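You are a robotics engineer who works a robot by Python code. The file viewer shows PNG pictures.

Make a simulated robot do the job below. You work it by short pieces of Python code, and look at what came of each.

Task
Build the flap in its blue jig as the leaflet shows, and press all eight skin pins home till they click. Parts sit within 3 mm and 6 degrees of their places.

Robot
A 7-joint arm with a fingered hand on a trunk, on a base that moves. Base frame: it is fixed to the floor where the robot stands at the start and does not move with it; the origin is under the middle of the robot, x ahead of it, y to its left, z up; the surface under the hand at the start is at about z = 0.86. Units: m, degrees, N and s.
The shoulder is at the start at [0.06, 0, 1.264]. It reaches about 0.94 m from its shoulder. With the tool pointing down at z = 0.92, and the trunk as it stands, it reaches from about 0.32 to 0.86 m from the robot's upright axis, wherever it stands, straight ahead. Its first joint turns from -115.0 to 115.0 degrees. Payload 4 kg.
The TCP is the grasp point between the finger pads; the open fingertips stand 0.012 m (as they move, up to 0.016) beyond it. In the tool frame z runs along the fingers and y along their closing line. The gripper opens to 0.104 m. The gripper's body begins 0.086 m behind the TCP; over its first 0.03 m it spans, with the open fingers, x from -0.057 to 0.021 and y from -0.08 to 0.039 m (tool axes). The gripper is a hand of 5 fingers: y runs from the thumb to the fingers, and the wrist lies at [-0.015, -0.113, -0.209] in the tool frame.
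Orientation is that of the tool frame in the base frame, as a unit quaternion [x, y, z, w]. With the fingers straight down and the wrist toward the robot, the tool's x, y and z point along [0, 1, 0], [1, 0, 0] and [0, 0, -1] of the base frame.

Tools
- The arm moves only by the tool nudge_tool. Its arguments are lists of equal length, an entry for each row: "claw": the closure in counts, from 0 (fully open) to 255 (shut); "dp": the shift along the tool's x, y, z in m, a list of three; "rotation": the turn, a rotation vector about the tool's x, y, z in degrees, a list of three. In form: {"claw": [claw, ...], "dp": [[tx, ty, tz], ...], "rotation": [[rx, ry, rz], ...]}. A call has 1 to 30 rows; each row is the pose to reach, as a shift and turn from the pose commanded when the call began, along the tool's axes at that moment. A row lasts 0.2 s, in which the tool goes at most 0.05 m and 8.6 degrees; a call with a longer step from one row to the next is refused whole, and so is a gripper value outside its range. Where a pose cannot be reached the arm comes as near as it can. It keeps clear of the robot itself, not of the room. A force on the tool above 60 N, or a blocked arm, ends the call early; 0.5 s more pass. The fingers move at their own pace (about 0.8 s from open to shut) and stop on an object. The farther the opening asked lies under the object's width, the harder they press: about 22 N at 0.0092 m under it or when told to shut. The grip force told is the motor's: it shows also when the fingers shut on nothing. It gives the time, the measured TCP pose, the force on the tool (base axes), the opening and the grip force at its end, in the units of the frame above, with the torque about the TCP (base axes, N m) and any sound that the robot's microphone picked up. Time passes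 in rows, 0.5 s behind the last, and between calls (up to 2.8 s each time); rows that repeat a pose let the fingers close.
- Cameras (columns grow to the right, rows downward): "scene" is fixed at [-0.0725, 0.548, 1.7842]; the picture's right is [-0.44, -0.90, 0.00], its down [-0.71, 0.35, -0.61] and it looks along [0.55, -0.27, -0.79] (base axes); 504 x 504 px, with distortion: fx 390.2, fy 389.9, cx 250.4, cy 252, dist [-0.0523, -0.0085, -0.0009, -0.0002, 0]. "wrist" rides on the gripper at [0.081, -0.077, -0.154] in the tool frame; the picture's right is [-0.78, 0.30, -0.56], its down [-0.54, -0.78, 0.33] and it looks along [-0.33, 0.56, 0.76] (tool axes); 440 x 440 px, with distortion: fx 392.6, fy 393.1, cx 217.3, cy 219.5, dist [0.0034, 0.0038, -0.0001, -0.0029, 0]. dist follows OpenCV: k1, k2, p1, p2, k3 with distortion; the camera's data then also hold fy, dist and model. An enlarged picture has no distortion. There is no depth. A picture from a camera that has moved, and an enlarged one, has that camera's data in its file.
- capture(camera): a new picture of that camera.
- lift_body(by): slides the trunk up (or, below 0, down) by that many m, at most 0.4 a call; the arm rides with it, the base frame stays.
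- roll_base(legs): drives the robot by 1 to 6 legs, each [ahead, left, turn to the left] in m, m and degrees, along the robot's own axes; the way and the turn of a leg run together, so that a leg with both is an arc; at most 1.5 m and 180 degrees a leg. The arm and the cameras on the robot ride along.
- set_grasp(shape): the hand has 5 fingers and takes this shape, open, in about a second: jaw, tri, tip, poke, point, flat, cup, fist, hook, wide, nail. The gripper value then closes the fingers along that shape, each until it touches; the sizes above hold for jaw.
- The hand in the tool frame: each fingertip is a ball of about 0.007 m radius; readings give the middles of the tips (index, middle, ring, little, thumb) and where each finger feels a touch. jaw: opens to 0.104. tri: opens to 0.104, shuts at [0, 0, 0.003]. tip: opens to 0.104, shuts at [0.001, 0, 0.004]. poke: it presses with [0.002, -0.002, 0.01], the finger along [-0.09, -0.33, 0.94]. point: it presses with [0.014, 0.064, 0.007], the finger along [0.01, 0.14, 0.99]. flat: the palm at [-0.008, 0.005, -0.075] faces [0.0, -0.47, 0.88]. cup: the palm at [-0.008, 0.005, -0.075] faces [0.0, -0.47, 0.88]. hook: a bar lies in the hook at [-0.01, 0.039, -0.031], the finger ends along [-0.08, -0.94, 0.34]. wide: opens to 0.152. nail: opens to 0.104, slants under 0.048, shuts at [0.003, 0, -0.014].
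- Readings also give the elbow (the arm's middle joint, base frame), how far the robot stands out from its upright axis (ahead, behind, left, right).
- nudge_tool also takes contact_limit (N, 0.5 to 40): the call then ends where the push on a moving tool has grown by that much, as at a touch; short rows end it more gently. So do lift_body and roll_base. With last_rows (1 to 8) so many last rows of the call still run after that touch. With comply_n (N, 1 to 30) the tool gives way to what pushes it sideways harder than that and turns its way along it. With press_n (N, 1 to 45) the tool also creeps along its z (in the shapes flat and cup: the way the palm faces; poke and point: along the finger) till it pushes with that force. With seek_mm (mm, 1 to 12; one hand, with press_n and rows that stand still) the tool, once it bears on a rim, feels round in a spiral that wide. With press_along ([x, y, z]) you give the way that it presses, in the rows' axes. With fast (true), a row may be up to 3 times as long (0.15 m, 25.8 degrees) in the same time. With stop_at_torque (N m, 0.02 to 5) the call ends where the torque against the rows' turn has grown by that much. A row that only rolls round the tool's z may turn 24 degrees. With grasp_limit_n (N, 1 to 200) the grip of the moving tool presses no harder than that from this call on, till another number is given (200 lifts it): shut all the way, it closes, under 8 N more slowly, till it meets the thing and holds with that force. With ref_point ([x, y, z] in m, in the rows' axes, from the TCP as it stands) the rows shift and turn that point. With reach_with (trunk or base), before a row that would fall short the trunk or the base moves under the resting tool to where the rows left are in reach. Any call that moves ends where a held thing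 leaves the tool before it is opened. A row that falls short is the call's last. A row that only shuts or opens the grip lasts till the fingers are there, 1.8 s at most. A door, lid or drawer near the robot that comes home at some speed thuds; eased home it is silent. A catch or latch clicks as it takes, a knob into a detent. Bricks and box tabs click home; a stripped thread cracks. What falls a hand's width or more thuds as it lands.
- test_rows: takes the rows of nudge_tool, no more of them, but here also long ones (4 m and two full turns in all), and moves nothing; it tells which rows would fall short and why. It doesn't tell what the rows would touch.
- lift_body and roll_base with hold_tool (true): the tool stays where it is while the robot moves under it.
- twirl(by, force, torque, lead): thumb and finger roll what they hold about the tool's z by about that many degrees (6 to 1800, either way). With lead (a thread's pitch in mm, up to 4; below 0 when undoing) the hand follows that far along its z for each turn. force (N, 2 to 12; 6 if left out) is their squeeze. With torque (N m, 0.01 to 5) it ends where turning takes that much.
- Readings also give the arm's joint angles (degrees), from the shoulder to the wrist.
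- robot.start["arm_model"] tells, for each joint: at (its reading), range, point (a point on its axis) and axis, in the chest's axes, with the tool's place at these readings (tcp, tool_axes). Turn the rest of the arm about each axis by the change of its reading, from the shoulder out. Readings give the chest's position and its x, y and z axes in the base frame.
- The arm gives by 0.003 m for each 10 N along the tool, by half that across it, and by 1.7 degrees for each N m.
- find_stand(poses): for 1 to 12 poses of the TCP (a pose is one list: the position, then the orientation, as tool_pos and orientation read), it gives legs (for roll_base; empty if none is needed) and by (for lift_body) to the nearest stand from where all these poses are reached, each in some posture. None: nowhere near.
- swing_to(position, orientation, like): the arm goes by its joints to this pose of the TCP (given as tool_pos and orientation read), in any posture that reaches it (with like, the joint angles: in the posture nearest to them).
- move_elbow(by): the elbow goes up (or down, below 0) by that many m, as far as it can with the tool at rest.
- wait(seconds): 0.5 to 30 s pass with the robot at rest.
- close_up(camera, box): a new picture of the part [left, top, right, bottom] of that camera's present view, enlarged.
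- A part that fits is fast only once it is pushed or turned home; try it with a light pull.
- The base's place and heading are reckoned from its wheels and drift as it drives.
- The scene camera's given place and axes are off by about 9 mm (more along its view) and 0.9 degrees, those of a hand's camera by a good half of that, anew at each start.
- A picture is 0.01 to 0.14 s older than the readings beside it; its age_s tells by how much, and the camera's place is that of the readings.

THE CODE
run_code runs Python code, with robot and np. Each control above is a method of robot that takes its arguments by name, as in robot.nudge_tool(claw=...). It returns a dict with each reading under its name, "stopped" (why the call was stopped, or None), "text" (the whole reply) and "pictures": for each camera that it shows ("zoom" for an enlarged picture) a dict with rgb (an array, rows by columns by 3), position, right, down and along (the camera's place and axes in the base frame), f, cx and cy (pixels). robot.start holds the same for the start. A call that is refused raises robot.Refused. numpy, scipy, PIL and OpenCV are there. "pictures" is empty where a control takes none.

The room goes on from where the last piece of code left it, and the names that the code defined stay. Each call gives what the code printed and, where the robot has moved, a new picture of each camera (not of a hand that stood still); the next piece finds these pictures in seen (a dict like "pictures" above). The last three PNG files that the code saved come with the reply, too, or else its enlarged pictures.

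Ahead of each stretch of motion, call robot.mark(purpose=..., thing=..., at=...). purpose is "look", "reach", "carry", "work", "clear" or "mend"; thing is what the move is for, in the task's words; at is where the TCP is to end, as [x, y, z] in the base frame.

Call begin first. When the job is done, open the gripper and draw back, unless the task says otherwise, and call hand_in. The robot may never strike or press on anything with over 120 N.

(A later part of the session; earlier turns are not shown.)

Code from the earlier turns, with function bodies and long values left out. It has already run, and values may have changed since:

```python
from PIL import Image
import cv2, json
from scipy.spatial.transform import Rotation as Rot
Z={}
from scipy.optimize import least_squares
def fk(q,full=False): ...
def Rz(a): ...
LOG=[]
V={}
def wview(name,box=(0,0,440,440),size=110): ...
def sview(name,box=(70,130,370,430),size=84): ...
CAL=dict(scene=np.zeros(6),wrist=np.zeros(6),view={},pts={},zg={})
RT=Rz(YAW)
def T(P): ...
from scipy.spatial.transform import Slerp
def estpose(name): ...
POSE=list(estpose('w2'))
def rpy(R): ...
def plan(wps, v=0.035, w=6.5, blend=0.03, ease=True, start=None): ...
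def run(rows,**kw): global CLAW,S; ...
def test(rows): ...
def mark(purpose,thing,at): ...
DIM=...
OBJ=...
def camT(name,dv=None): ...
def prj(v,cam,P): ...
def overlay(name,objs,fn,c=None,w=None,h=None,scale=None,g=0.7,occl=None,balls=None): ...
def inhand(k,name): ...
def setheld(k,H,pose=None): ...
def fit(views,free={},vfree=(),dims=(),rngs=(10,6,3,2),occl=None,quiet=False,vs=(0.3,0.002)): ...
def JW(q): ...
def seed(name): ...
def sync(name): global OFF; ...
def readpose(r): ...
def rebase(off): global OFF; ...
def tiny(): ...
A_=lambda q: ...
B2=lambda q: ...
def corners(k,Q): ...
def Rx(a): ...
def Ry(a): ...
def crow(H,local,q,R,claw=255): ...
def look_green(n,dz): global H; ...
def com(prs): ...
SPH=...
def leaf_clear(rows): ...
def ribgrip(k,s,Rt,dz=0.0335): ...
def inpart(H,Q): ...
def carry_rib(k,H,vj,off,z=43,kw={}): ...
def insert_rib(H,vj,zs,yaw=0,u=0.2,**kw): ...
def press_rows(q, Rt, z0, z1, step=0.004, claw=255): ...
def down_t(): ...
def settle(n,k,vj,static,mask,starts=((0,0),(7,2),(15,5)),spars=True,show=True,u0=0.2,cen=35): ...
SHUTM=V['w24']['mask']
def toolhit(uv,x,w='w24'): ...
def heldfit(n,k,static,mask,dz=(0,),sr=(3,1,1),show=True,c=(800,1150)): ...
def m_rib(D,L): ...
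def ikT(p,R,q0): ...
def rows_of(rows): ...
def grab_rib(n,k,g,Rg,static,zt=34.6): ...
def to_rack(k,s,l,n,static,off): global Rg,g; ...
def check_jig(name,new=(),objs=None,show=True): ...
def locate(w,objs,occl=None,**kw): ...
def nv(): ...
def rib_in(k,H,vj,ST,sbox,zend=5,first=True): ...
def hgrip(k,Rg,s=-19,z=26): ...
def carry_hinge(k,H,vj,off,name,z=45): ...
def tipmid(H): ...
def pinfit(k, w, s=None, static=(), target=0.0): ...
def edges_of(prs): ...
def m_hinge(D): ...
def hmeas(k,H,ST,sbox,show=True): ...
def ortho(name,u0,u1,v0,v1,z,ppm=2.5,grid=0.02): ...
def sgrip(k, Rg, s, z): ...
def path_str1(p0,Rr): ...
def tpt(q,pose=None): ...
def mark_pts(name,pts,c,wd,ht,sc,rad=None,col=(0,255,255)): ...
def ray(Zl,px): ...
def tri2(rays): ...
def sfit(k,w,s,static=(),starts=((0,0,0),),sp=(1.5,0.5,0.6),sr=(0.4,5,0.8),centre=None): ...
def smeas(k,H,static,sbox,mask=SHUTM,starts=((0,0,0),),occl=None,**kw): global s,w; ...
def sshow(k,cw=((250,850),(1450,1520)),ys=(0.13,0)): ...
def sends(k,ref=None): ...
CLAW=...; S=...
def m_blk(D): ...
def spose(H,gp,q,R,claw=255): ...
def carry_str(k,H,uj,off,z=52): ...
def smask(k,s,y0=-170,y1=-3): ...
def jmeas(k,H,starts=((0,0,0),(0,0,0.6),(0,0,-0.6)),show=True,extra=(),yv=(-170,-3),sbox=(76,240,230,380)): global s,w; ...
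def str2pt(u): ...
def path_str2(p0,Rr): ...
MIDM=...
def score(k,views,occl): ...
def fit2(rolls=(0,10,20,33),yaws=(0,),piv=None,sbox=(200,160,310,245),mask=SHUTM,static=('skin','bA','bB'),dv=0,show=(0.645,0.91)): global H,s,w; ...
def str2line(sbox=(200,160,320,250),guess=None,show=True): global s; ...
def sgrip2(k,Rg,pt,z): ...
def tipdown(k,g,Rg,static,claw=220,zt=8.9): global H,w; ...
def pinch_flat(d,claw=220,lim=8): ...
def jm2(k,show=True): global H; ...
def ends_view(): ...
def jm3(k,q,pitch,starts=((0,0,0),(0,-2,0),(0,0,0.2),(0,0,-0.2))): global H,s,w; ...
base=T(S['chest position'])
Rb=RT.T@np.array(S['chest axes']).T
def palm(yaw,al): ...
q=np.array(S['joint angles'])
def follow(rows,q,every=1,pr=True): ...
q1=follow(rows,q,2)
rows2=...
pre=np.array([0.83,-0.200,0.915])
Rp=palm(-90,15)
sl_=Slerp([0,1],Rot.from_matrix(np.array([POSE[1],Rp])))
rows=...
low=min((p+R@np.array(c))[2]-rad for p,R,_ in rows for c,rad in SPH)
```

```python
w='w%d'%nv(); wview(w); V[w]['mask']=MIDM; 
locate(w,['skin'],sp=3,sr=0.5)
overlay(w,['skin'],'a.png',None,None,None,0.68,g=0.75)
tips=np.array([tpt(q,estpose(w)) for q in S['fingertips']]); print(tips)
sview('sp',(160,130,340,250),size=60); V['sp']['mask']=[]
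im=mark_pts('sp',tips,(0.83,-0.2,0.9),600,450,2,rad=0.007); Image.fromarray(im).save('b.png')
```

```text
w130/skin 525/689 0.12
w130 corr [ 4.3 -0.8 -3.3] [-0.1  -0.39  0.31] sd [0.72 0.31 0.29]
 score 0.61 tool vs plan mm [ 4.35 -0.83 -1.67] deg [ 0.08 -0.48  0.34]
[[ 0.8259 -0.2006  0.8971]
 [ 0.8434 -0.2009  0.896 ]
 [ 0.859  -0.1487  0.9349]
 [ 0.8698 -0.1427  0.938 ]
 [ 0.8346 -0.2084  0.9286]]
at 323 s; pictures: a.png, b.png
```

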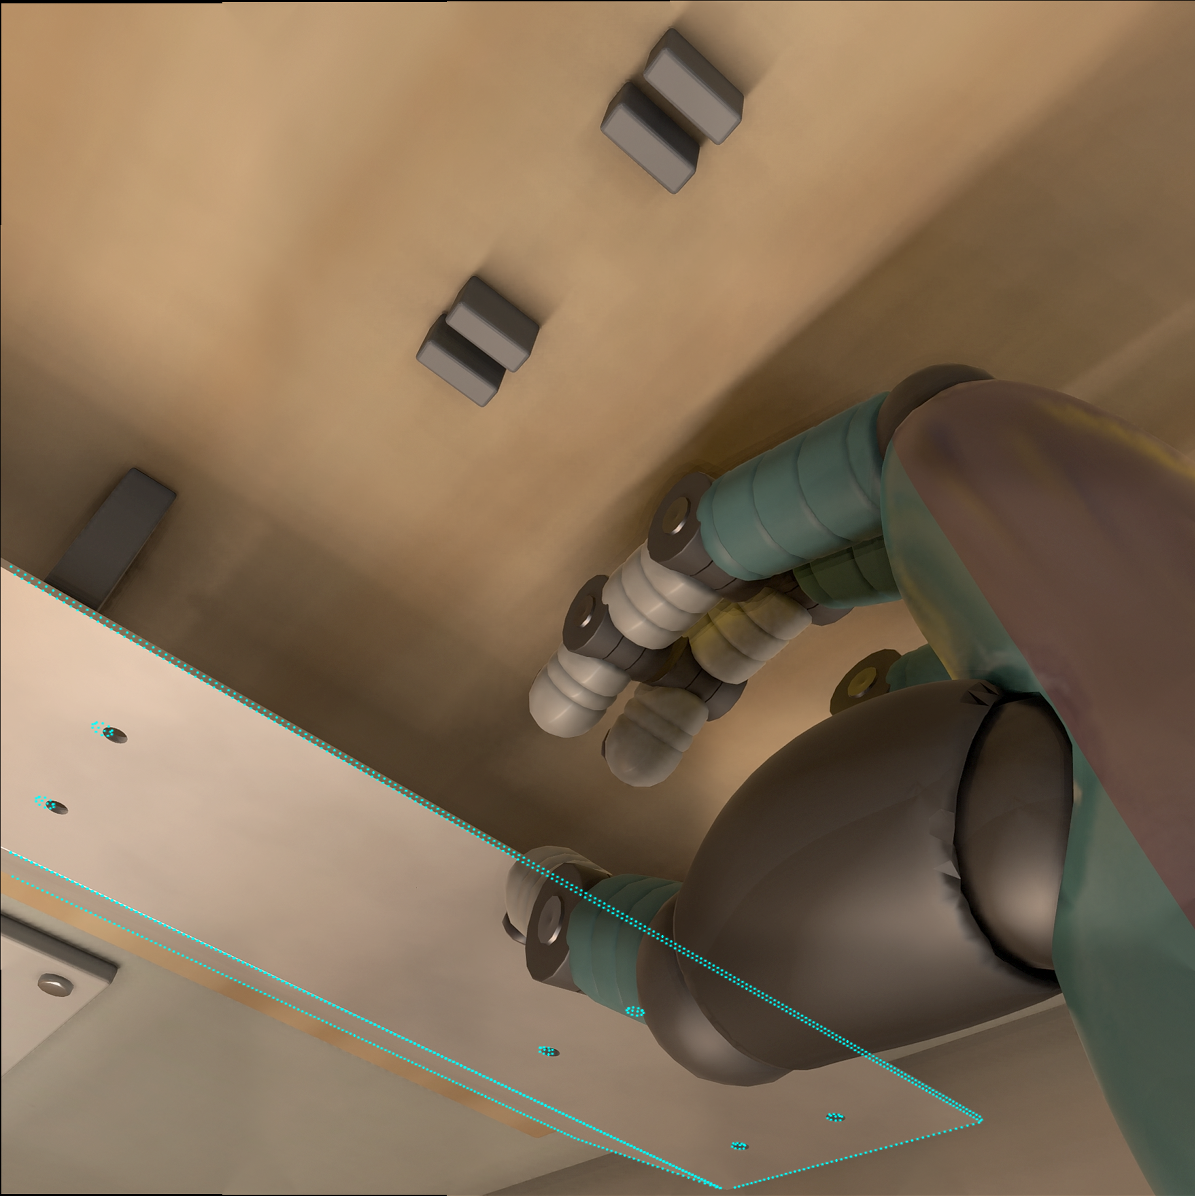

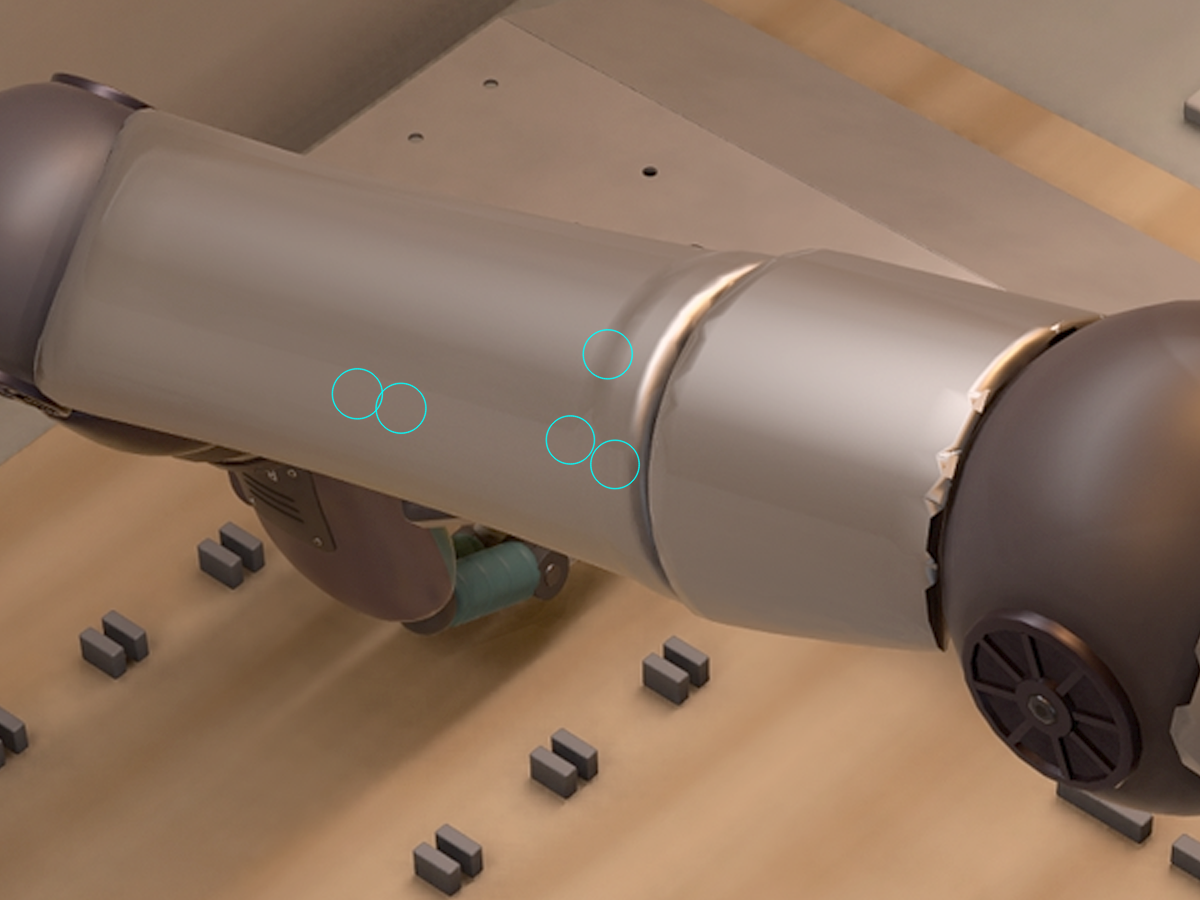

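```python
def darkblob(name,uv,rad=22):
    g=V[name]['rgb'].astype(float).mean(2); x,y=int(round(uv[0])),int(round(uv[1])); P=g[y-rad:y+rad+1,x-rad:x+rad+1]
    bg=np.median(np.r_[P[0],P[-1],P[:,0],P[:,-1]]); m=(P<bg-0.22*(bg-P.min())-3).astype(np.uint8); n,lab,st,cen=cv2.connectedComponentsWithStats(m)
    if n<2: return None
    i=1+np.argmax(st[1:,4]); return cen[i]+[x-rad,y-rad]
HOL=[(u,v,1) for u in (18,52) for v in (-130,-65,65,130)]
def holes_uv(name):
    o=OBJ['skin']; return prj(V[name],camT(name),np.array([o['p']+o['R']@np.array(h)/1000 for h in HOL]))[0]
uv=holes_uv(w); print(uv*0.68)
obs={1:darkblob(w,np.array([116,735])/0.68,30),5:darkblob(w,np.array([57,807])/0.68,30),6:darkblob(w,np.array([550,1051])/0.68),3:darkblob(w,np.array([837,1118])/0.68),7:darkblob(w,np.array([740,1147])/0.68)}
print({k:(v*0.68).round(1) for k,v in obs.items()})
x0=CAL['view'][w].copy()
def f_(x):
    CAL['view'][w]=x; uv=holes_uv(w); return np.r_[np.concatenate([uv[k]-v for k,v in obs.items()]),x[:3]/np.radians(0.4)*0.7]
s_=least_squares(f_,x0,x_scale=1e-3); print(f_(s_.x).round(1)); print((estpose(w)[0]-POSE[0])*1000,rpy(estpose(w)[1]@POSE[1].T))
fit({w:['skin']},vfree=[w],rngs=(3,2),vs=(0.6,0.005)); print((estpose(w)[0]-POSE[0])*1000,rpy(estpose(w)[1]@POSE[1].T)); print([(holes_uv(w)[k]-v).round(1) for k,v in obs.items()])
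Image.fromarray(np.vstack([overlay(w,['skin'],None,(250,1130),500,400,2,g=0.9),overlay(w,['skin'],None,(1130,1620),750,280,4/3,g=0.9)])).save('a.png')
```

```text
[[-264.6849  534.5545]
 [ 102.0042  728.8524]
 [ 634.8221 1011.1771]
 [ 834.4615 1116.9603]
 [-290.6604  636.3356]
 [  44.5969  802.2938]
 [ 545.9089 1050.452 ]
 [ 738.2203 1145.6495]]
{1: array([114.8, 734.9]), 5: array([ 56.5, 807.1]), 6: array([ 550.1, 1051.6]), 3: array([ 835.4, 1117. ]), 7: array([ 740. , 1145.8])}
[-0.2 -0.1  0.3  0.  -0.   0.1 -0.1  0.   0.1  0.   0.4 -0.5  0.5]
[ 1.7556  1.2444 -0.0627] [ 0.2492 -0.4719  0.3248]
w130/skin 543/689 0.25
w130 corr [ 2.1  1.7 -1.4] [ 0.08 -0.24  0.11] sd [0.38 0.31 0.26]
[2.1617 1.6094 0.2447] [ 0.2633 -0.3338  0.1414]
[array([-1.5, -1.5]), array([ 0. , -1.1]), array([-0.8, -0.6]), array([-0.6, -0.4]), array([-0.1, -0. ])]
at 323 s; pictures: a.png
```

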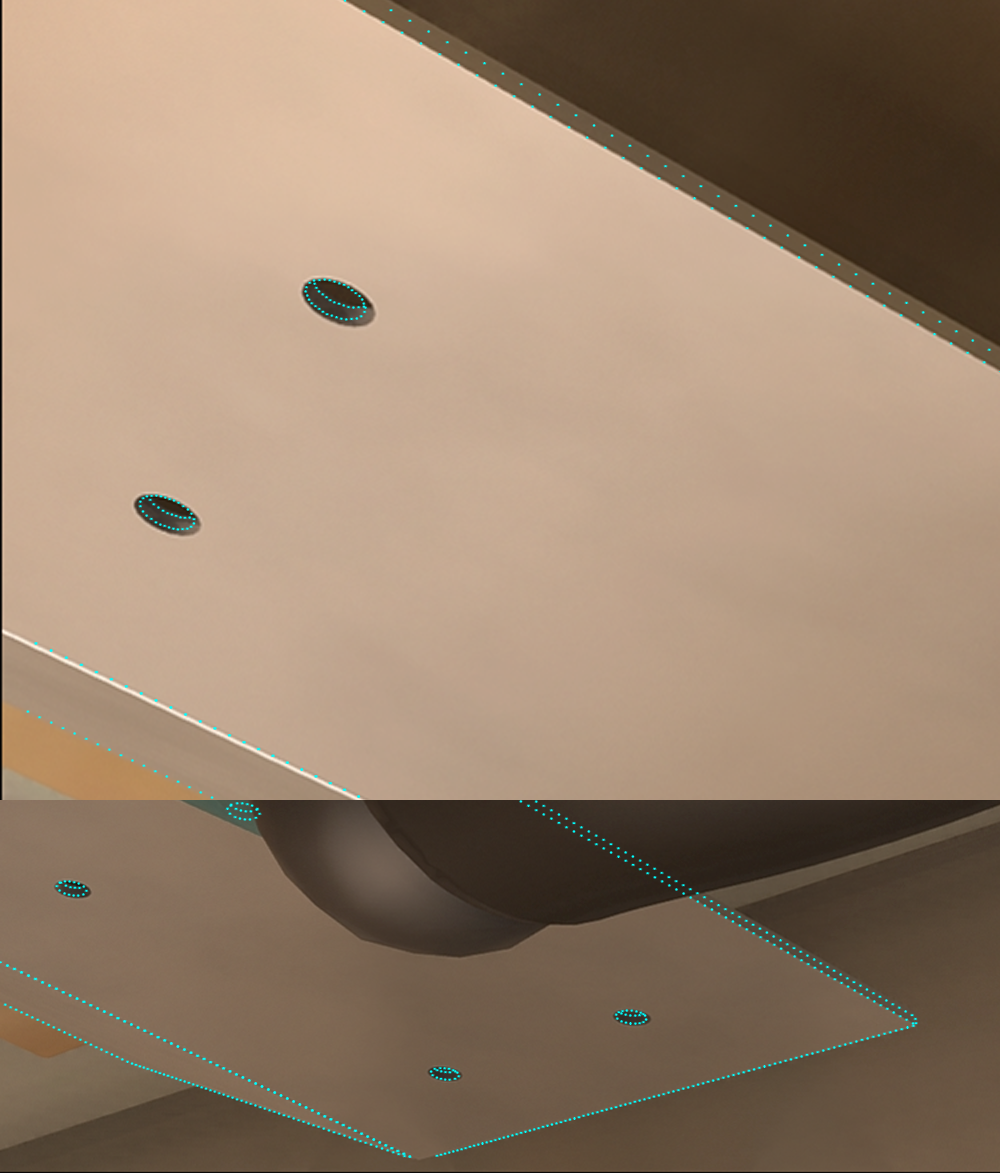

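```python
DIM['kt']=1.5; DIM['khr']=2.3; OBJ['skin']['p']=OBJ['skin']['p']-[0,0,0.0005]
HOL=[(u,v,1.5) for u in (18,52) for v in (-130,-65,65,130)]
V['sk']['mask']=[]
fit({w:['skin'],'sk':['skin']},free={'skin':(0.5,0.1)},vfree=[w],dims=['kt','khr','k0','kb','kL'],rngs=(4,3,2),vs=(0.6,0.005))
fit({w:['skin'],'sk':['skin']},free={'skin':(0.5,0.1)},vfree=[w],dims=['kt','khr','k0','kb','kL','k1','kd'],rngs=(3,2),vs=(0.6,0.005))
print((estpose(w)[0]-POSE[0])*1000,rpy(estpose(w)[1]@POSE[1].T)); print([(holes_uv(w)[k]-v).round(1) for k,v in obs.items()])
Image.fromarray(np.vstack([overlay(w,['skin'],None,(250,1130),500,400,2,g=0.9),overlay(w,['skin'],None,(1130,1620),750,280,4/3,g=0.9)])).save('a.png')
im=mark_pts(w,[tpt(q,estpose(w)) for q in [(-0.027,0.0175,-0.036),(-0.027,-0.007,-0.040),(-0.027,0.012,-0.030),(-0.027,0.02,-0.04)]],(1250,1000),500,400,2); Image.fromarray(im).save('b.png')
```

```text
w130/skin 619/692 0.14  sk/skin 772/793 0.37
skin p [ 829.85 -243.6   906.86] rot [ -0.19   0.22 -89.89] sd [0.27 0.32 0.34] [0.07 0.07 0.07]
w130 corr [ 1.7  1.8 -1.3] [ 0.08 -0.29  0.29] sd [0.4  0.45 0.43]
{'kt': (1.55, 0.07), 'khr': (2.41, 0.11), 'k0': (-10.18, 0.19), 'kb': (78.26, 0.14), 'kL': (150.27, 0.22)}
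w130/skin 612/692 0.13  sk/skin 769/793 0.34
skin p [ 829.82 -243.63  906.89] rot [ -0.19   0.24 -89.88] sd [0.28 0.32 0.34] [0.09 0.07 0.07]
w130 corr [ 1.6  1.7 -1.3] [ 0.1  -0.29  0.31] sd [0.41 0.47 0.47]
{'kt': (1.56, 0.07), 'khr': (2.41, 0.11), 'k0': (-10.19, 0.19), 'kb': (78.21, 0.21), 'kL': (150.29, 0.22), 'k1': (155.36, 0.61), 'kd': (29.97, 0.39)}
[1.6589 1.6387 0.362 ] [ 0.277  -0.3787  0.3391]
[array([ 0. , -0.2]), array([ 0.9, -0.3]), array([-0.9, -0.7]), array([-1.6, -0.8]), array([-1.1, -0.8])]
at 323 s; pictures: a.png, b.png
```

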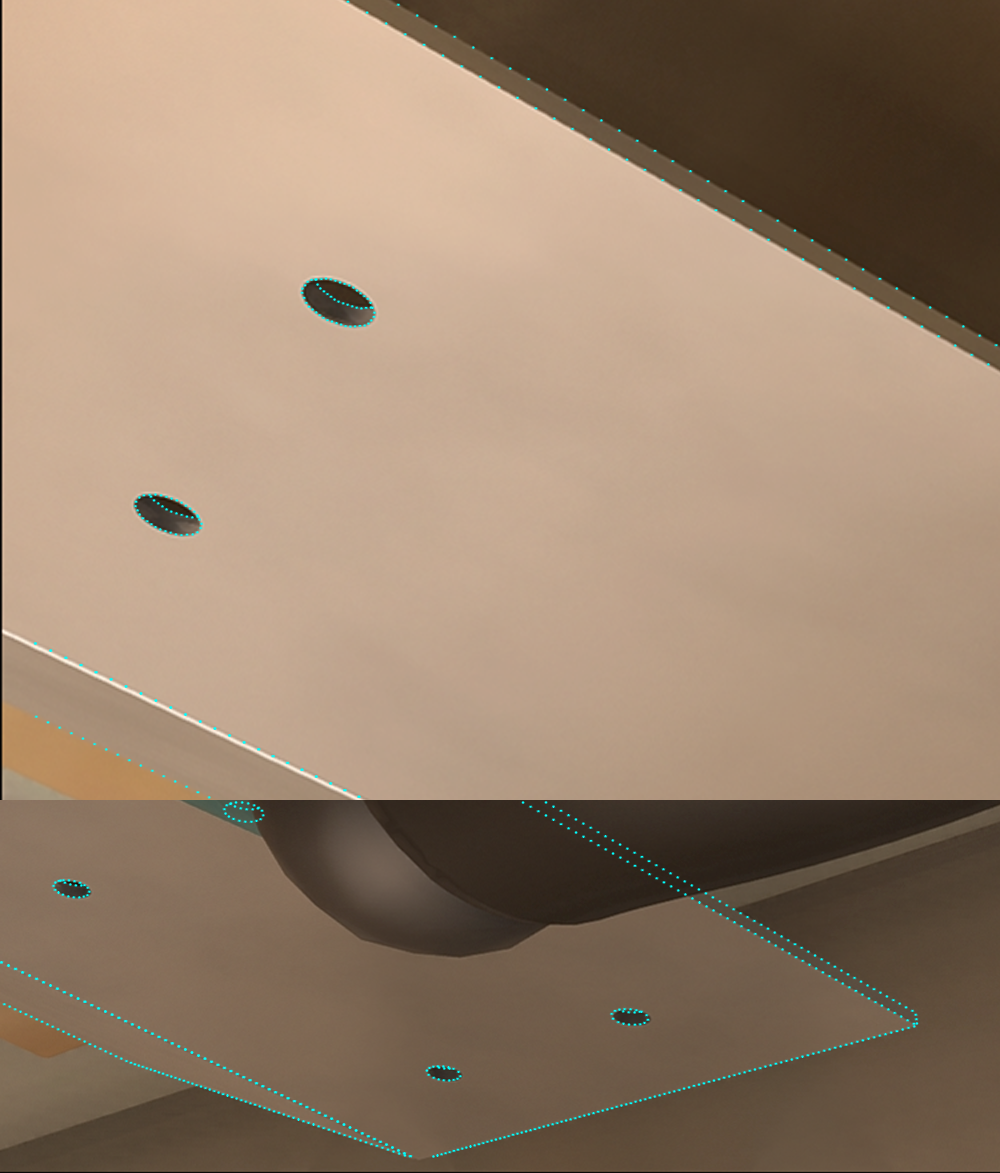

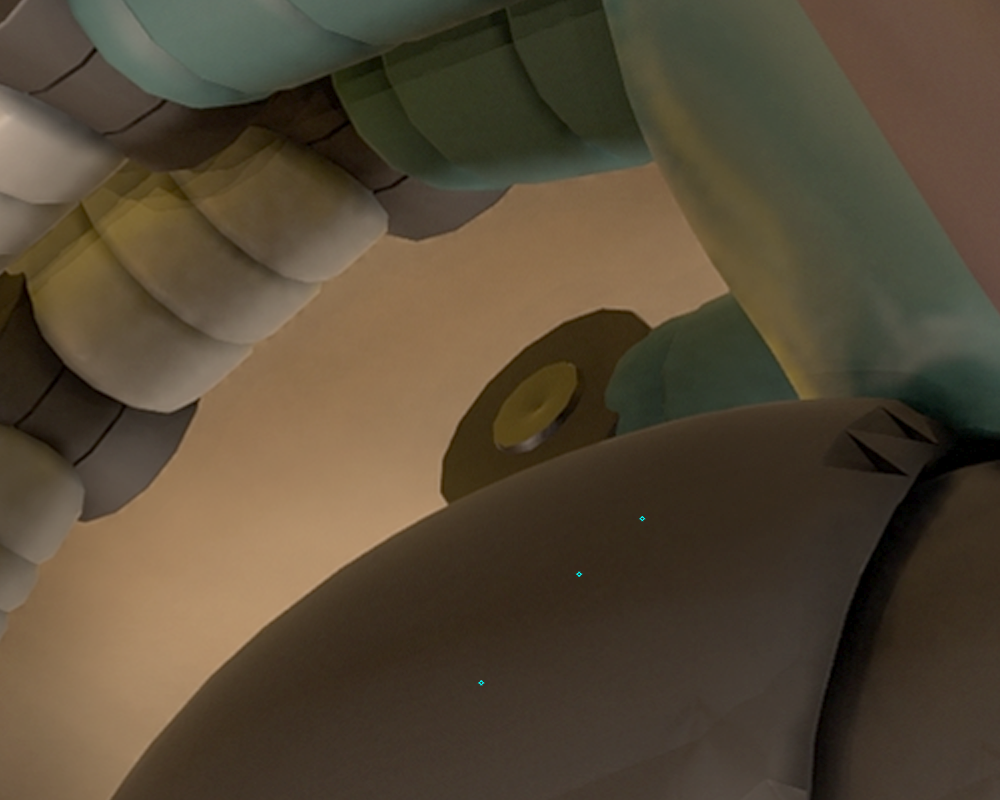

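```python
o,d=ray(Z['last'],(535,405)); p,R=estpose(w); ot=R.T@(o-p); dt=R.T@d
for x in (-0.017,-0.019,-0.021): print('ring PIP',((ot+dt*(x-ot[0])/dt[0])*1000).round(1))
overlay(w,[],None,None,None,None,0.68)
for nm,px_,x in [('index PIP',(676,514),0.020),('index DIP',(585,615),0.018),('thumb IP',(549,918),0.009)]:
    o,d=ray(Z['last'],px_); ot=R.T@(o-p); dt=R.T@d; print(nm,((ot+dt*(x-ot[0])/dt[0])*1000).round(1))
for L in LOG:
    if L['S']['grip_force']>12: print(L['S']['clock'],L['S']['shape'],L['S']['grip_force'],L['S']['opening'],[np.round(np.array(L['S']['fingertips'][i])*1000,1).tolist() for i in (0,1,2,4)],L['kw'])
```

```text
ring PIP [-17.   20.8 -41.3]
ring PIP [-19.   22.8 -39. ]
ring PIP [-21.   24.8 -36.7]
index PIP [ 20.   31.5 -34.6]
index DIP [ 18.   22.2 -11.2]
thumb IP [  9.  -28.3 -17.7]
9.7 tri 21.8 0.0 [[8.9, 5.0, 3.5], [-7.6, 5.1, 4.5], [-24.5, -7.4, -58.4], [1.0, -7.2, 2.9]] {}
14.5 tri 21.8 0.0 [[8.9, 5.0, 3.5], [-8.7, 4.0, 3.9], [-25.2, -3.9, -65.5], [0.6, -6.9, 2.3]] {}
15.7 tri 22.3 0.0 [[8.9, 5.0, 3.5], [-8.7, 4.0, 3.9], [-25.2, -3.9, -65.5], [0.6, -6.9, 2.3]] {}
18.6 tri 22.1 0.0 [[8.9, 5.0, 3.5], [-8.7, 4.0, 3.9], [-25.2, -3.9, -65.5], [0.6, -6.9, 2.3]] {'contact_limit': 6}
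27.2 tri 22.3 0.0 [[12.2, 4.8, 4.7], [-9.0, 4.1, 3.9], [-23.1, -6.3, -61.7], [1.1, -7.5, 3.5]] {}
31.8 tri 22.2 0.0 [[4.5, 5.8, 4.1], [-12.7, 3.4, 3.7], [-24.8, -3.8, -66.4], [-1.4, -6.8, 1.5]] {}
33.2 tri 21.9 0.0 [[5.2, -8.8, -1.4], [-6.0, 4.2, 3.3], [-24.8, -3.8, -66.4], [-17.6, 6.8, -4.9]] {}
36.5 tri 21.9 0.0 [[4.6, -9.7, -2.6], [-8.1, 5.3, 4.1], [-24.8, -3.8, -66.4], [-19.0, 6.6, -5.9]] {}
39.0 tri 21.8 0.0 [[4.6, -9.7, -2.6], [-7.7, 4.0, 3.8], [-24.8, -3.8, -66.4], [-19.0, 6.6, -5.9]] {'contact_limit': 4}
41.1 tri 21.8 0.0 [[4.6, -9.7, -2.6], [-7.7, 4.0, 3.8], [-24.8, -3.8, -66.4], [-19.0, 6.6, -5.9]] {}
43.5 tri 21.9 0.0 [[6.6, -5.7, 0.7], [-7.6, 5.1, 4.6], [-24.7, -6.7, -62.5], [-19.0, 5.6, -4.5]] {'contact_limit': 5}
at 323 s; pictures: none, as the robot has not moved
```

```python
DIM['kt']=1.5; DIM['kL']=150.1; sync(w)
SK0=(OBJ['skin']['p'].copy(),OBJ['skin']['R'].copy())
Rg=Ry(0.15)@palm(-89.9,15); pg=np.array([0.8298,-0.2642,0.9088])
rows=plan([((0.8298,-0.222,0.9092),Rg,210),(pg,Rg,210)],v=0.014,blend=0.015)
print(len(rows)); r=run(rows)
def skin_view(obj=True,mask=None,sp=1.5):
    global w
    w='w%d'%nv(); wview(w); V[w]['mask']=MIDM if mask is None else mask; seed(w)
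skin_view(); locate(w,['skin'],sp=1.5,sr=0.3)
overlay(w,['skin'],'a.png',None,None,None,0.68,g=0.75); print(inpart(inhand('skin',w),S['fingertips']))
```

```text
6
t 325.2 | stopped: None | read-est mm [1.7 1.4 2.1] deg [ 0.21 -0.03  0.12] | at [ 0.8298 -0.2642  0.9088] | F [1.3 3.2 4. ] M [ 0.34 -0.07 -0.04] | open 0.0182 grip 0.1
    fingertips: [[0.0086, 0.0157, 0.0039], [-0.0094, 0.0157, 0.0022], [-0.0251, -0.0071, -0.0558], [-0.036, -0.0085, -0.0623], [-0.0003, -0.0167, 0.0033]] | touch: [-, [-0.0078, 0.0515, -0.0288], -, -, -] | joint angles: [4.8, 92.8, -3.7, 11.8, -35.2, 74.8, -85.9] | joints allow a turn about the tool's z of: [120.0, 0.0]
w131/skin 477/522 0.19
w131 corr [ 2.6 -0.2 -4.4] [-0.15 -0.25  0.46] sd [0.54 0.15 0.19]
 score 0.86 tool vs plan mm [ 2.75 -0.01 -1.13] deg [ 0.1  -0.32  0.58]
[array([ 20.3,  -5.8, -15.4]), array([ 18.5,  12.2, -14.9]), array([-31.7,  27.1,  22.4]), array([-37.7,  37.9,  25.5]), array([28.1,  2.9, 16.1])]
at 325 s; pictures: scene, wrist, a.png
```

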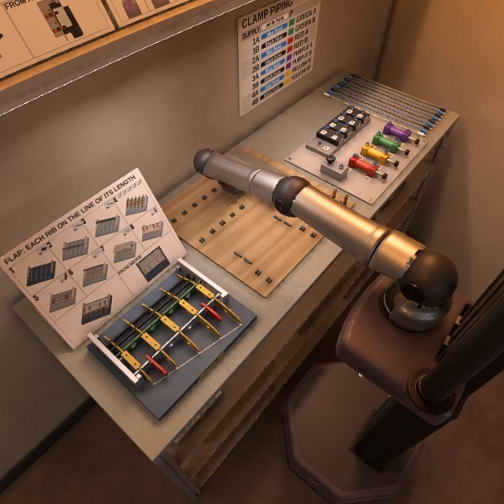

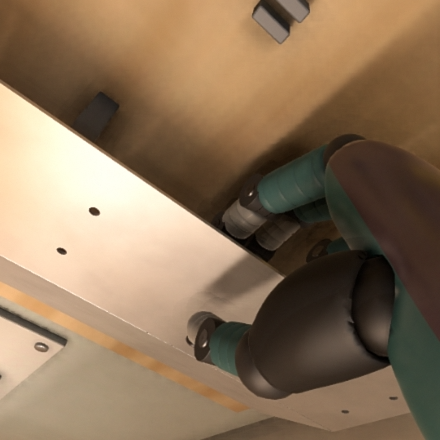

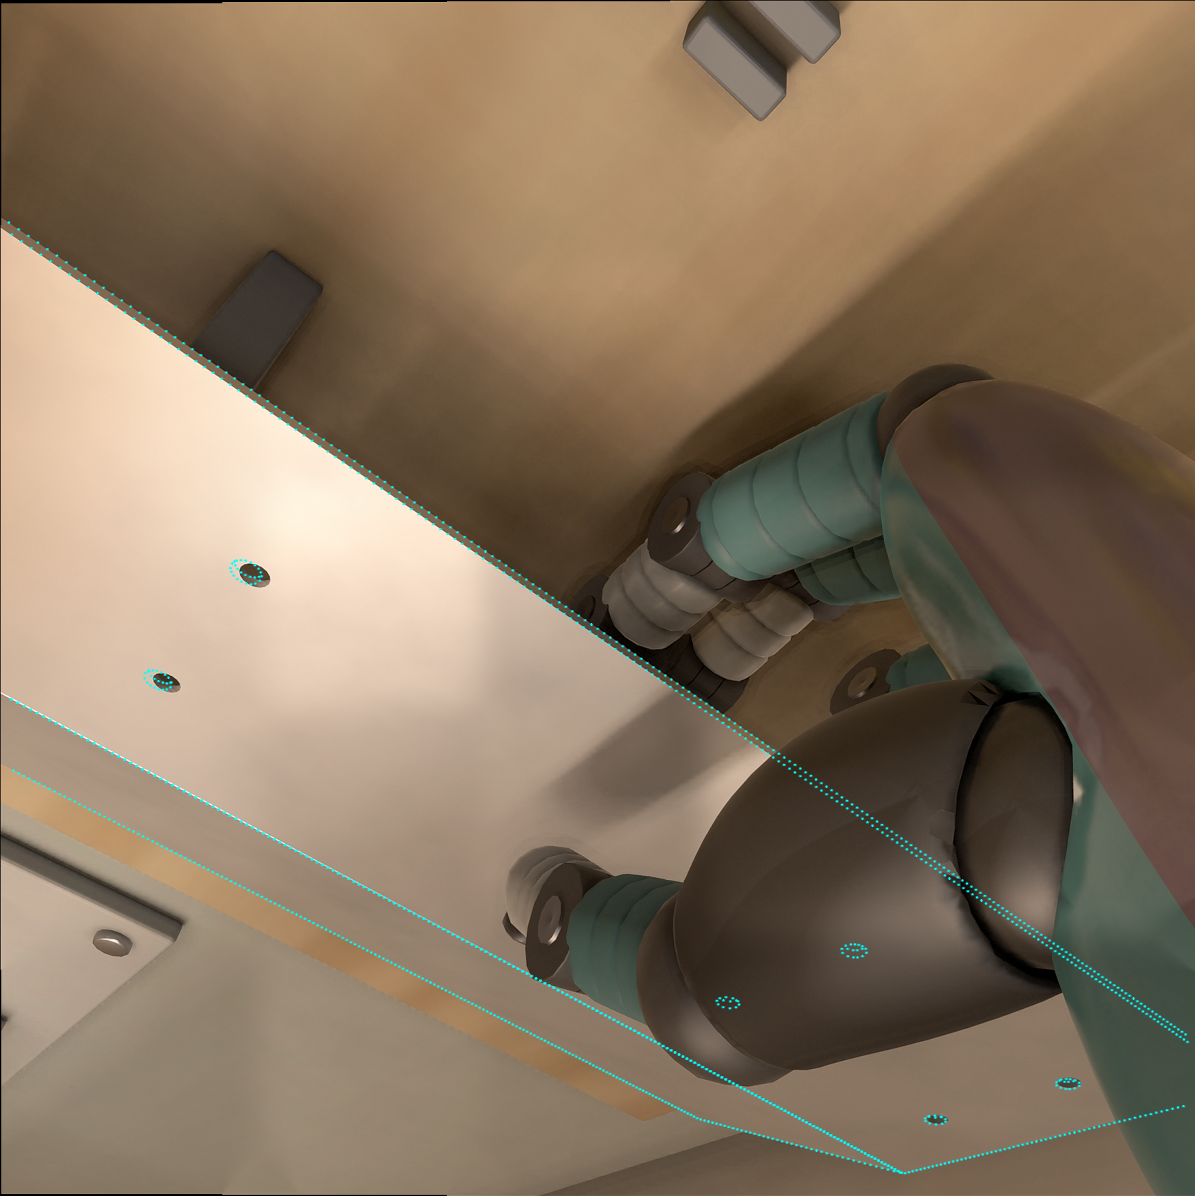

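```python
def hole_fit(w,guess,scale=0.68,held=False,prior=0.4,rad=30):
    obs={k:darkblob(w,np.array(g)/scale,rad) for k,g in guess.items()}
    if not held:
        x0=CAL['view'][w].copy()
        def f_(x):
            CAL['view'][w]=x; uv=holes_uv(w); return np.r_[np.concatenate([uv[k]-v for k,v in obs.items()]),x[:3]/np.radians(prior)*0.7]
        s_=least_squares(f_,x0,x_scale=1e-3); print('res',f_(s_.x).round(1))
    else:
        p0,R_=OBJ['skin']['p'].copy(),OBJ['skin']['R'].copy()
        def f_(x):
            OBJ['skin']['p']=p0+x[3:]; OBJ['skin']['R']=Rot.from_rotvec(x[:3]).as_matrix()@R_; uv=holes_uv(w); return np.r_[np.concatenate([uv[k]-v for k,v in obs.items()]),x[:3]*3,x[3:]*50]
        s_=least_squares(f_,np.zeros(6),x_scale=1e-3); print('res',f_(s_.x).round(1))
    return obs
obs=hole_fit(w,{1:(254,574),5:(166,683),3:(1069,1084),7:(936,1120)})
print((estpose(w)[0]-POSE[0])*1000,rpy(estpose(w)[1]@POSE[1].T))
fit({w:['skin']},vfree=[w],rngs=(3,2),vs=(0.6,0.005)); print((estpose(w)[0]-POSE[0])*1000,rpy(estpose(w)[1]@POSE[1].T)); print([(holes_uv(w)[k]-v).round(1) for k,v in obs.items()])
print(inpart(inhand('skin',w),S['fingertips'])); print('touch',tpt(S['touch'][1],estpose(w)))
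```

```text
res [-0.1  0.   0.1 -0.1 -0.1  0.   0.1  0.   0.3 -0.1  0.5]
[1.3176 0.9221 0.1009] [ 0.3593 -0.1941  0.3923]
w131/skin 517/521 0.17
w131 corr [ 1.2  0.8 -3.2] [ 0.1  -0.13  0.26] sd [0.14 0.11 0.13]
[1.3    1.0235 0.1231] [ 0.3396 -0.2036  0.3791]
[array([-0.4,  0.7]), array([-0. ,  0.4]), array([-0.5, -0.1]), array([-0.2, -0.2])]
[array([ 19.2,  -7.3, -14.2]), array([ 17.5,  10.7, -13.6]), array([-32.5,  25.9,  23.8]), array([-38.5,  36.7,  26.9]), array([27.1,  1.5, 17.3])]
touch [ 0.8386 -0.2217  0.8669]
at 325 s; pictures: none, as the robot has not moved
```

```python
sync(w)
pg2=pg+[0,0,0.0008]
r=run([(pg2,Rg,222),(pg2,Rg,255)],grasp_limit_n=11)
mark('carry','skin',JW((45,0,90)))
rows=plan([(pg2+[0,-0.004,0.018],Ry(0.15)@palm(-89.9,6),255)],v=0.005,w=2.5)
rows.append(rows[-1]); rows.append(rows[-1])
r=run(rows)
```

```text
t 326.6 | stopped: None | read-est mm [-0.3 -2.  -1.1] deg [-0.53  0.55 -0.51] | at [ 0.8298 -0.2642  0.9096] | F [0.5 0.4 2. ] M [-0.    0.01  0.03] | open 0.0083 grip 10.2
    fingertips: [[0.008, 0.0079, 0.0029], [-0.009, 0.0079, 0.0017], [-0.025, -0.0056, -0.0636], [-0.0372, -0.0056, -0.0697], [0.0011, -0.0048, 0.0012]] | touch: [[0.0082, 0.0016, 0.0006], [-0.0095, 0.0019, 0.0021], -, -, [0.0007, -0.0003, 0.0019]] | joint angles: [4.8, 93.7, -4.1, 10.2, -35.5, 76.1, -86.0] | joints allow a turn about the tool's z of: [130.0, 0.0]
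t 329.0 | stopped: None | read-est mm [-2.2 -0.9 -2.6] deg [-0.53  0.56 -0.74] | at [ 0.8298 -0.2682  0.9276] | F [ 0.1  0.2 -1.2] M [ 0.01 -0.02 -0.02] | open 0.0045 grip 11.0
    mean force: [-0.09, 0.29, -1.68] | fingertips: [[0.0085, 0.0083, 0.0032], [-0.009, 0.0079, 0.0017], [-0.0247, -0.0037, -0.0642], [-0.0373, -0.0055, -0.0708], [0.0011, -0.0048, 0.0012]] | touch: [[0.009, 0.0018, 0.0034], [-0.0093, 0.0037, 0.0037], -, -, [0.0007, 0.0007, 0.0006]] | joint angles: [2.6, 94.0, -8.9, 11.8, -39.9, 76.6, -81.6] | joints allow a turn about the tool's z of: [140.0, 0.0]
at 329 s; pictures: scene, wrist
```

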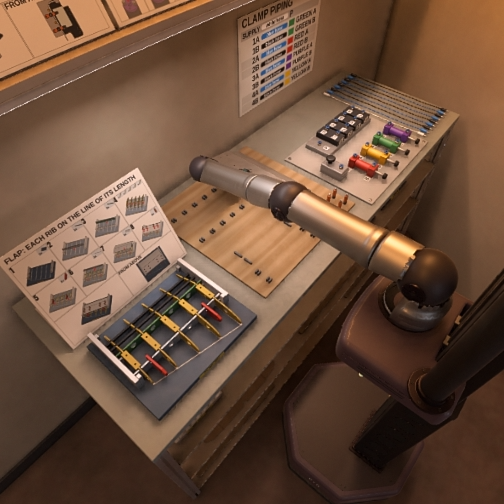

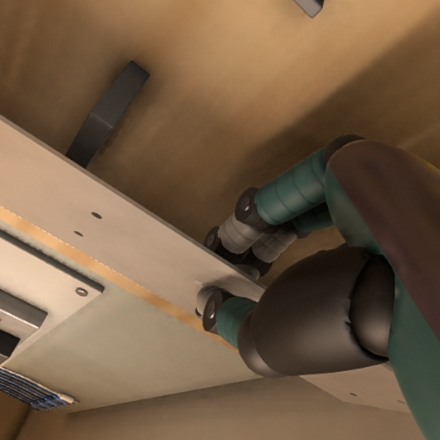

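```python
p0=POSE[0].copy()
rows=plan([(p0+[0.001,-0.012,0.030],Ry(0.15)@palm(-89.9,1),255),(p0+[0.001,-0.016,0.065],Ry(0.15)@palm(-89.9,0),255)],v=0.011,w=2.5,blend=0.01)
rows.append(rows[-1]); rows.append(rows[-1]); test(rows)
r=run(rows)
```

```text
every row is in reach
fingertips at the last pose, as now bent (base frame): [[0.864, 0.091, 0.986], [0.879, 0.1, 0.986], [0.866, 0.168, 0.997], [0.874, 0.178, 0.998], [0.87, 0.097, 0.999]]
t 331.4 | stopped: None | read-est mm [-1.8 -1.2 -0.2] deg [-0.76  0.52 -0.56] | at [ 0.8308 -0.2842  0.9926] | F [ 0.5 -0.  -2.2] M [0.11 0.02 0.02] | open 0.0037 grip 10.8
    mean force: [0.11, 0.08, -2.15] | fingertips: [[0.0082, 0.0087, 0.0026], [-0.0086, 0.0077, 0.0027], [-0.0247, -0.0037, -0.0642], [-0.0373, -0.0055, -0.0708], [0.0008, -0.0057, 0.002]] | touch: [[0.0079, 0.003, 0.0046], [-0.0081, 0.0035, 0.0062], -, -, [0.001, -0.0008, -0.0018]] | joint angles: [1.7, 87.0, -12.5, 18.9, -42.7, 76.4, -81.2] | joints allow a turn about the tool's z of: [160.0, 0.0]
at 331 s; pictures: scene, wrist
```

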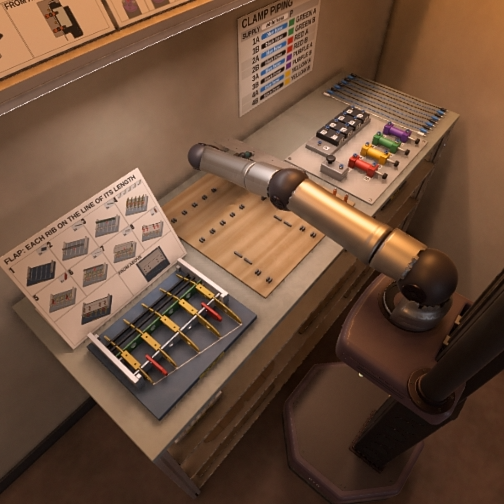

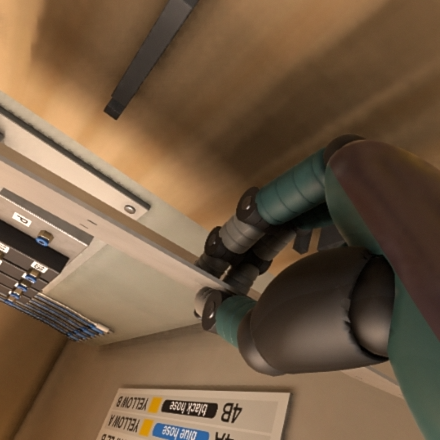

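```python
skin_view(mask=SHUTM); CAL['view'][w]=CAL['view'][w]
def skin_in_hand(th,d=31,x=0,roll=0,yaw=0):
    # skin axes in tool frame: x along the sheet (away), y left, z up ; pinch at (0,1.2,2.5)
    Rk=np.array([[0,0,1],[-1,0,0],[0,-1,0.]]).T@Rz(yaw)@Ry(th)@Rx(roll)
    return np.array([0,0.0013,0.0025])-Rk@np.array([(d-10)/1000,x/1000,0.00075]),Rk
p_,R_=readpose(S); POSE[:]=[p_,R_]; seed(w)
H=skin_in_hand(19,33); setheld('skin',H,estpose(w))
sview('sp',(160,120,340,240),size=60); V['sp']['mask']=[]
overlay(w,['skin'],'a.png',None,None,None,0.68,g=0.75); overlay('sp',['skin'],'b.png',(0.83,-0.30,0.95),760,560,1.6,g=0.8)
print(corners)
```

```text
<function corners at 0x7f25aac25120>
at 331 s; pictures: a.png, b.png
```

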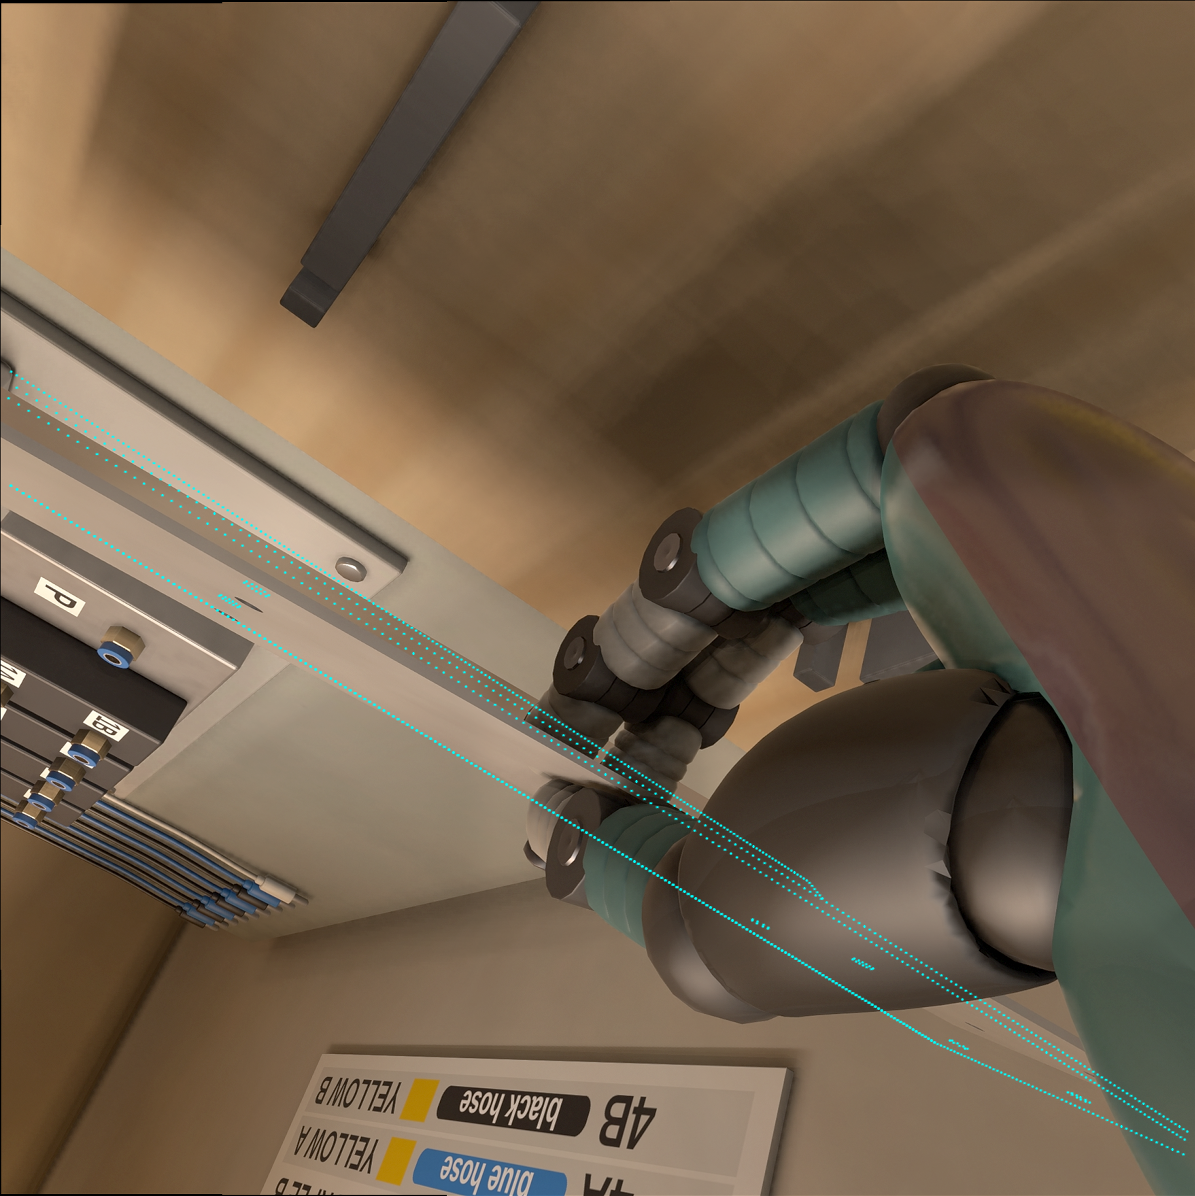

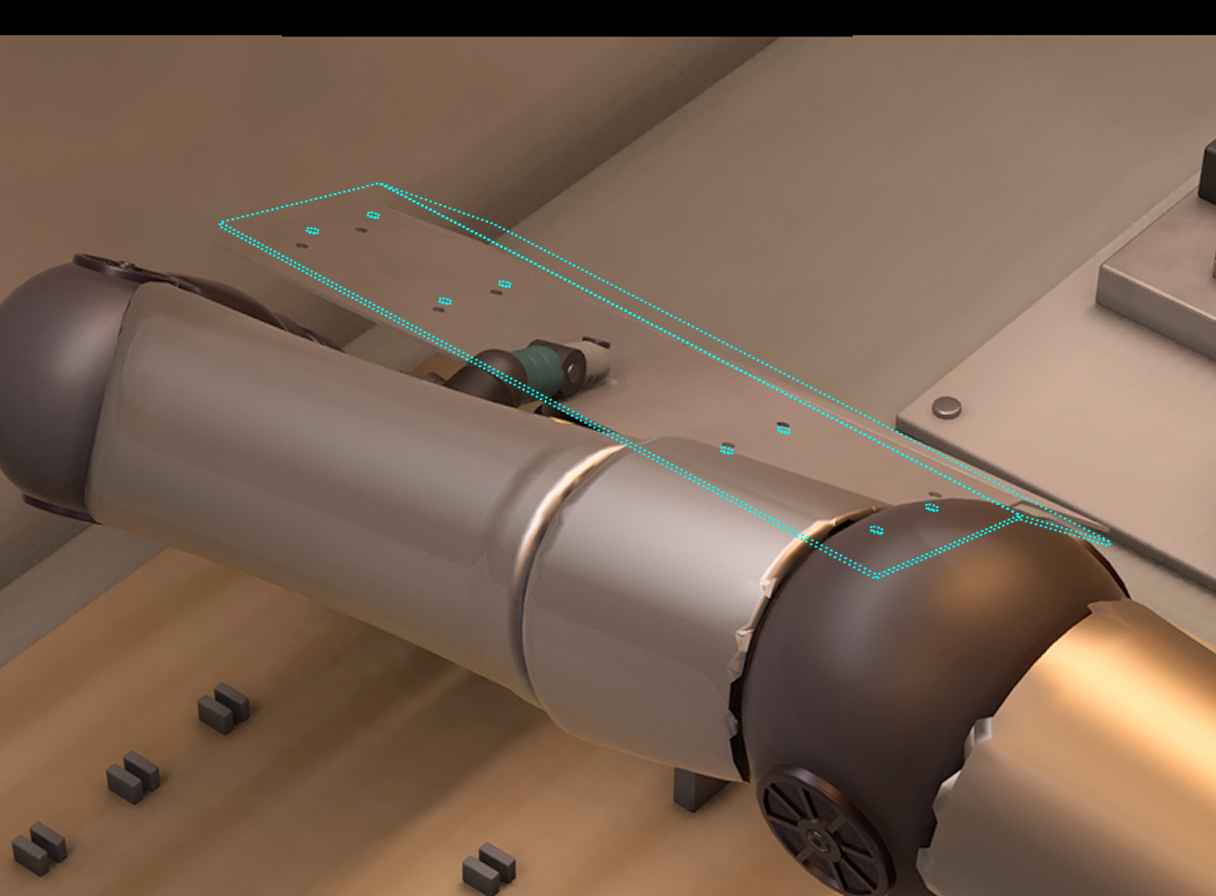

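```python
print(S['clock'],POSE[0],CLAW,w)
overlay('sp',[],None,(0.83,-0.30,0.95),760,560,1.6,g=0.8); off=Z['last']['off'].copy()
def skin_pts_fit(obs,prior=None,pw=(3,50)):
    # obs: list of (view, local point mm, uv)
    p0,R_=OBJ['skin']['p'].copy(),OBJ['skin']['R'].copy(); cams={v:camT(v) for v,_,_ in obs}
    def f_(x):
        OBJ['skin']['p']=p0+x[3:]; OBJ['skin']['R']=Rot.from_rotvec(x[:3]).as_matrix()@R_; o=OBJ['skin']
        return np.r_[np.concatenate([(prj(V[v],cams[v],np.array([o['p']+o['R']@np.array(q)/1000]))[0][0]-uv)*(1 if v[0]=='s' else 0.3) for v,q,uv in obs]),x[:3]*pw[0],x[3:]*pw[1]]
    s_=least_squares(f_,np.zeros(6),x_scale=1e-3); print('res',f_(s_.x).round(1))
g={3:(302,245),7:(361,230),2:(438,309),6:(496,292),1:(727,445),5:(783,426),4:(935,494)}
obs=[('sp',HOL[k],darkblob('sp',(np.array(v)-off)/1.6,8)) for k,v in g.items()]
obs+=[(w,HOL[1],np.array([249,604])/0.68),(w,HOL[5],np.array([226,615])/0.68)]
skin_pts_fit(obs)
def skin_report():
    o=OBJ['skin']; H=inhand('skin',w); A=np.array([[0,0,1],[-1,0,0],[0,-1,0.]]).T
    print('in hand yaw,droop,roll',Rot.from_matrix(A.T@H[1]).as_euler('ZYX',degrees=True).round(1),'tips',[inpart(H,S['fingertips'])[i] for i in (0,1,4)])
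    print('world yaw,pitch,roll',Rot.from_matrix(o['R']).as_euler('ZYX',degrees=True).round(2),'rear corners',[(o['p']+o['R']@np.array([0.1555,y,-0.03])).round(4) for y in (-0.15,0.15)]); return H
H=skin_report()
Image.fromarray(np.vstack([overlay(w,['skin'],None,(880,1170),1760,1180,0.68,g=0.75)[:,:1196],overlay('sp',['skin'],None,(0.83,-0.30,0.98),760,360,1.6,g=0.8)[:,:1196]])).save('a.png')
```

```text
331.4 [ 0.829  -0.2854  0.9924] 255 w132
res [ 0.2 -0.4  0.4 -0.7 -0.5  0.1 -0.2 -0.2  0.5 -4.6 -1.1  1.  -1.8 -3.9 -0.2 -3.4 -0.3 -2.6  0.   0.1  0.1 -0.   0.2  0. ]
in hand yaw,droop,roll [ 1.  19.  -1.5] tips [array([28.5, -7.6, -6.2]), array([28.6,  9.1, -4.7]), array([23.4, -0.6,  7.4])]
world yaw,pitch,roll [-89.65  18.25  -2.18] rear corners [array([ 0.6782, -0.4038,  0.9266]), array([ 0.978 , -0.3984,  0.9158])]
at 331 s; pictures: a.png
```

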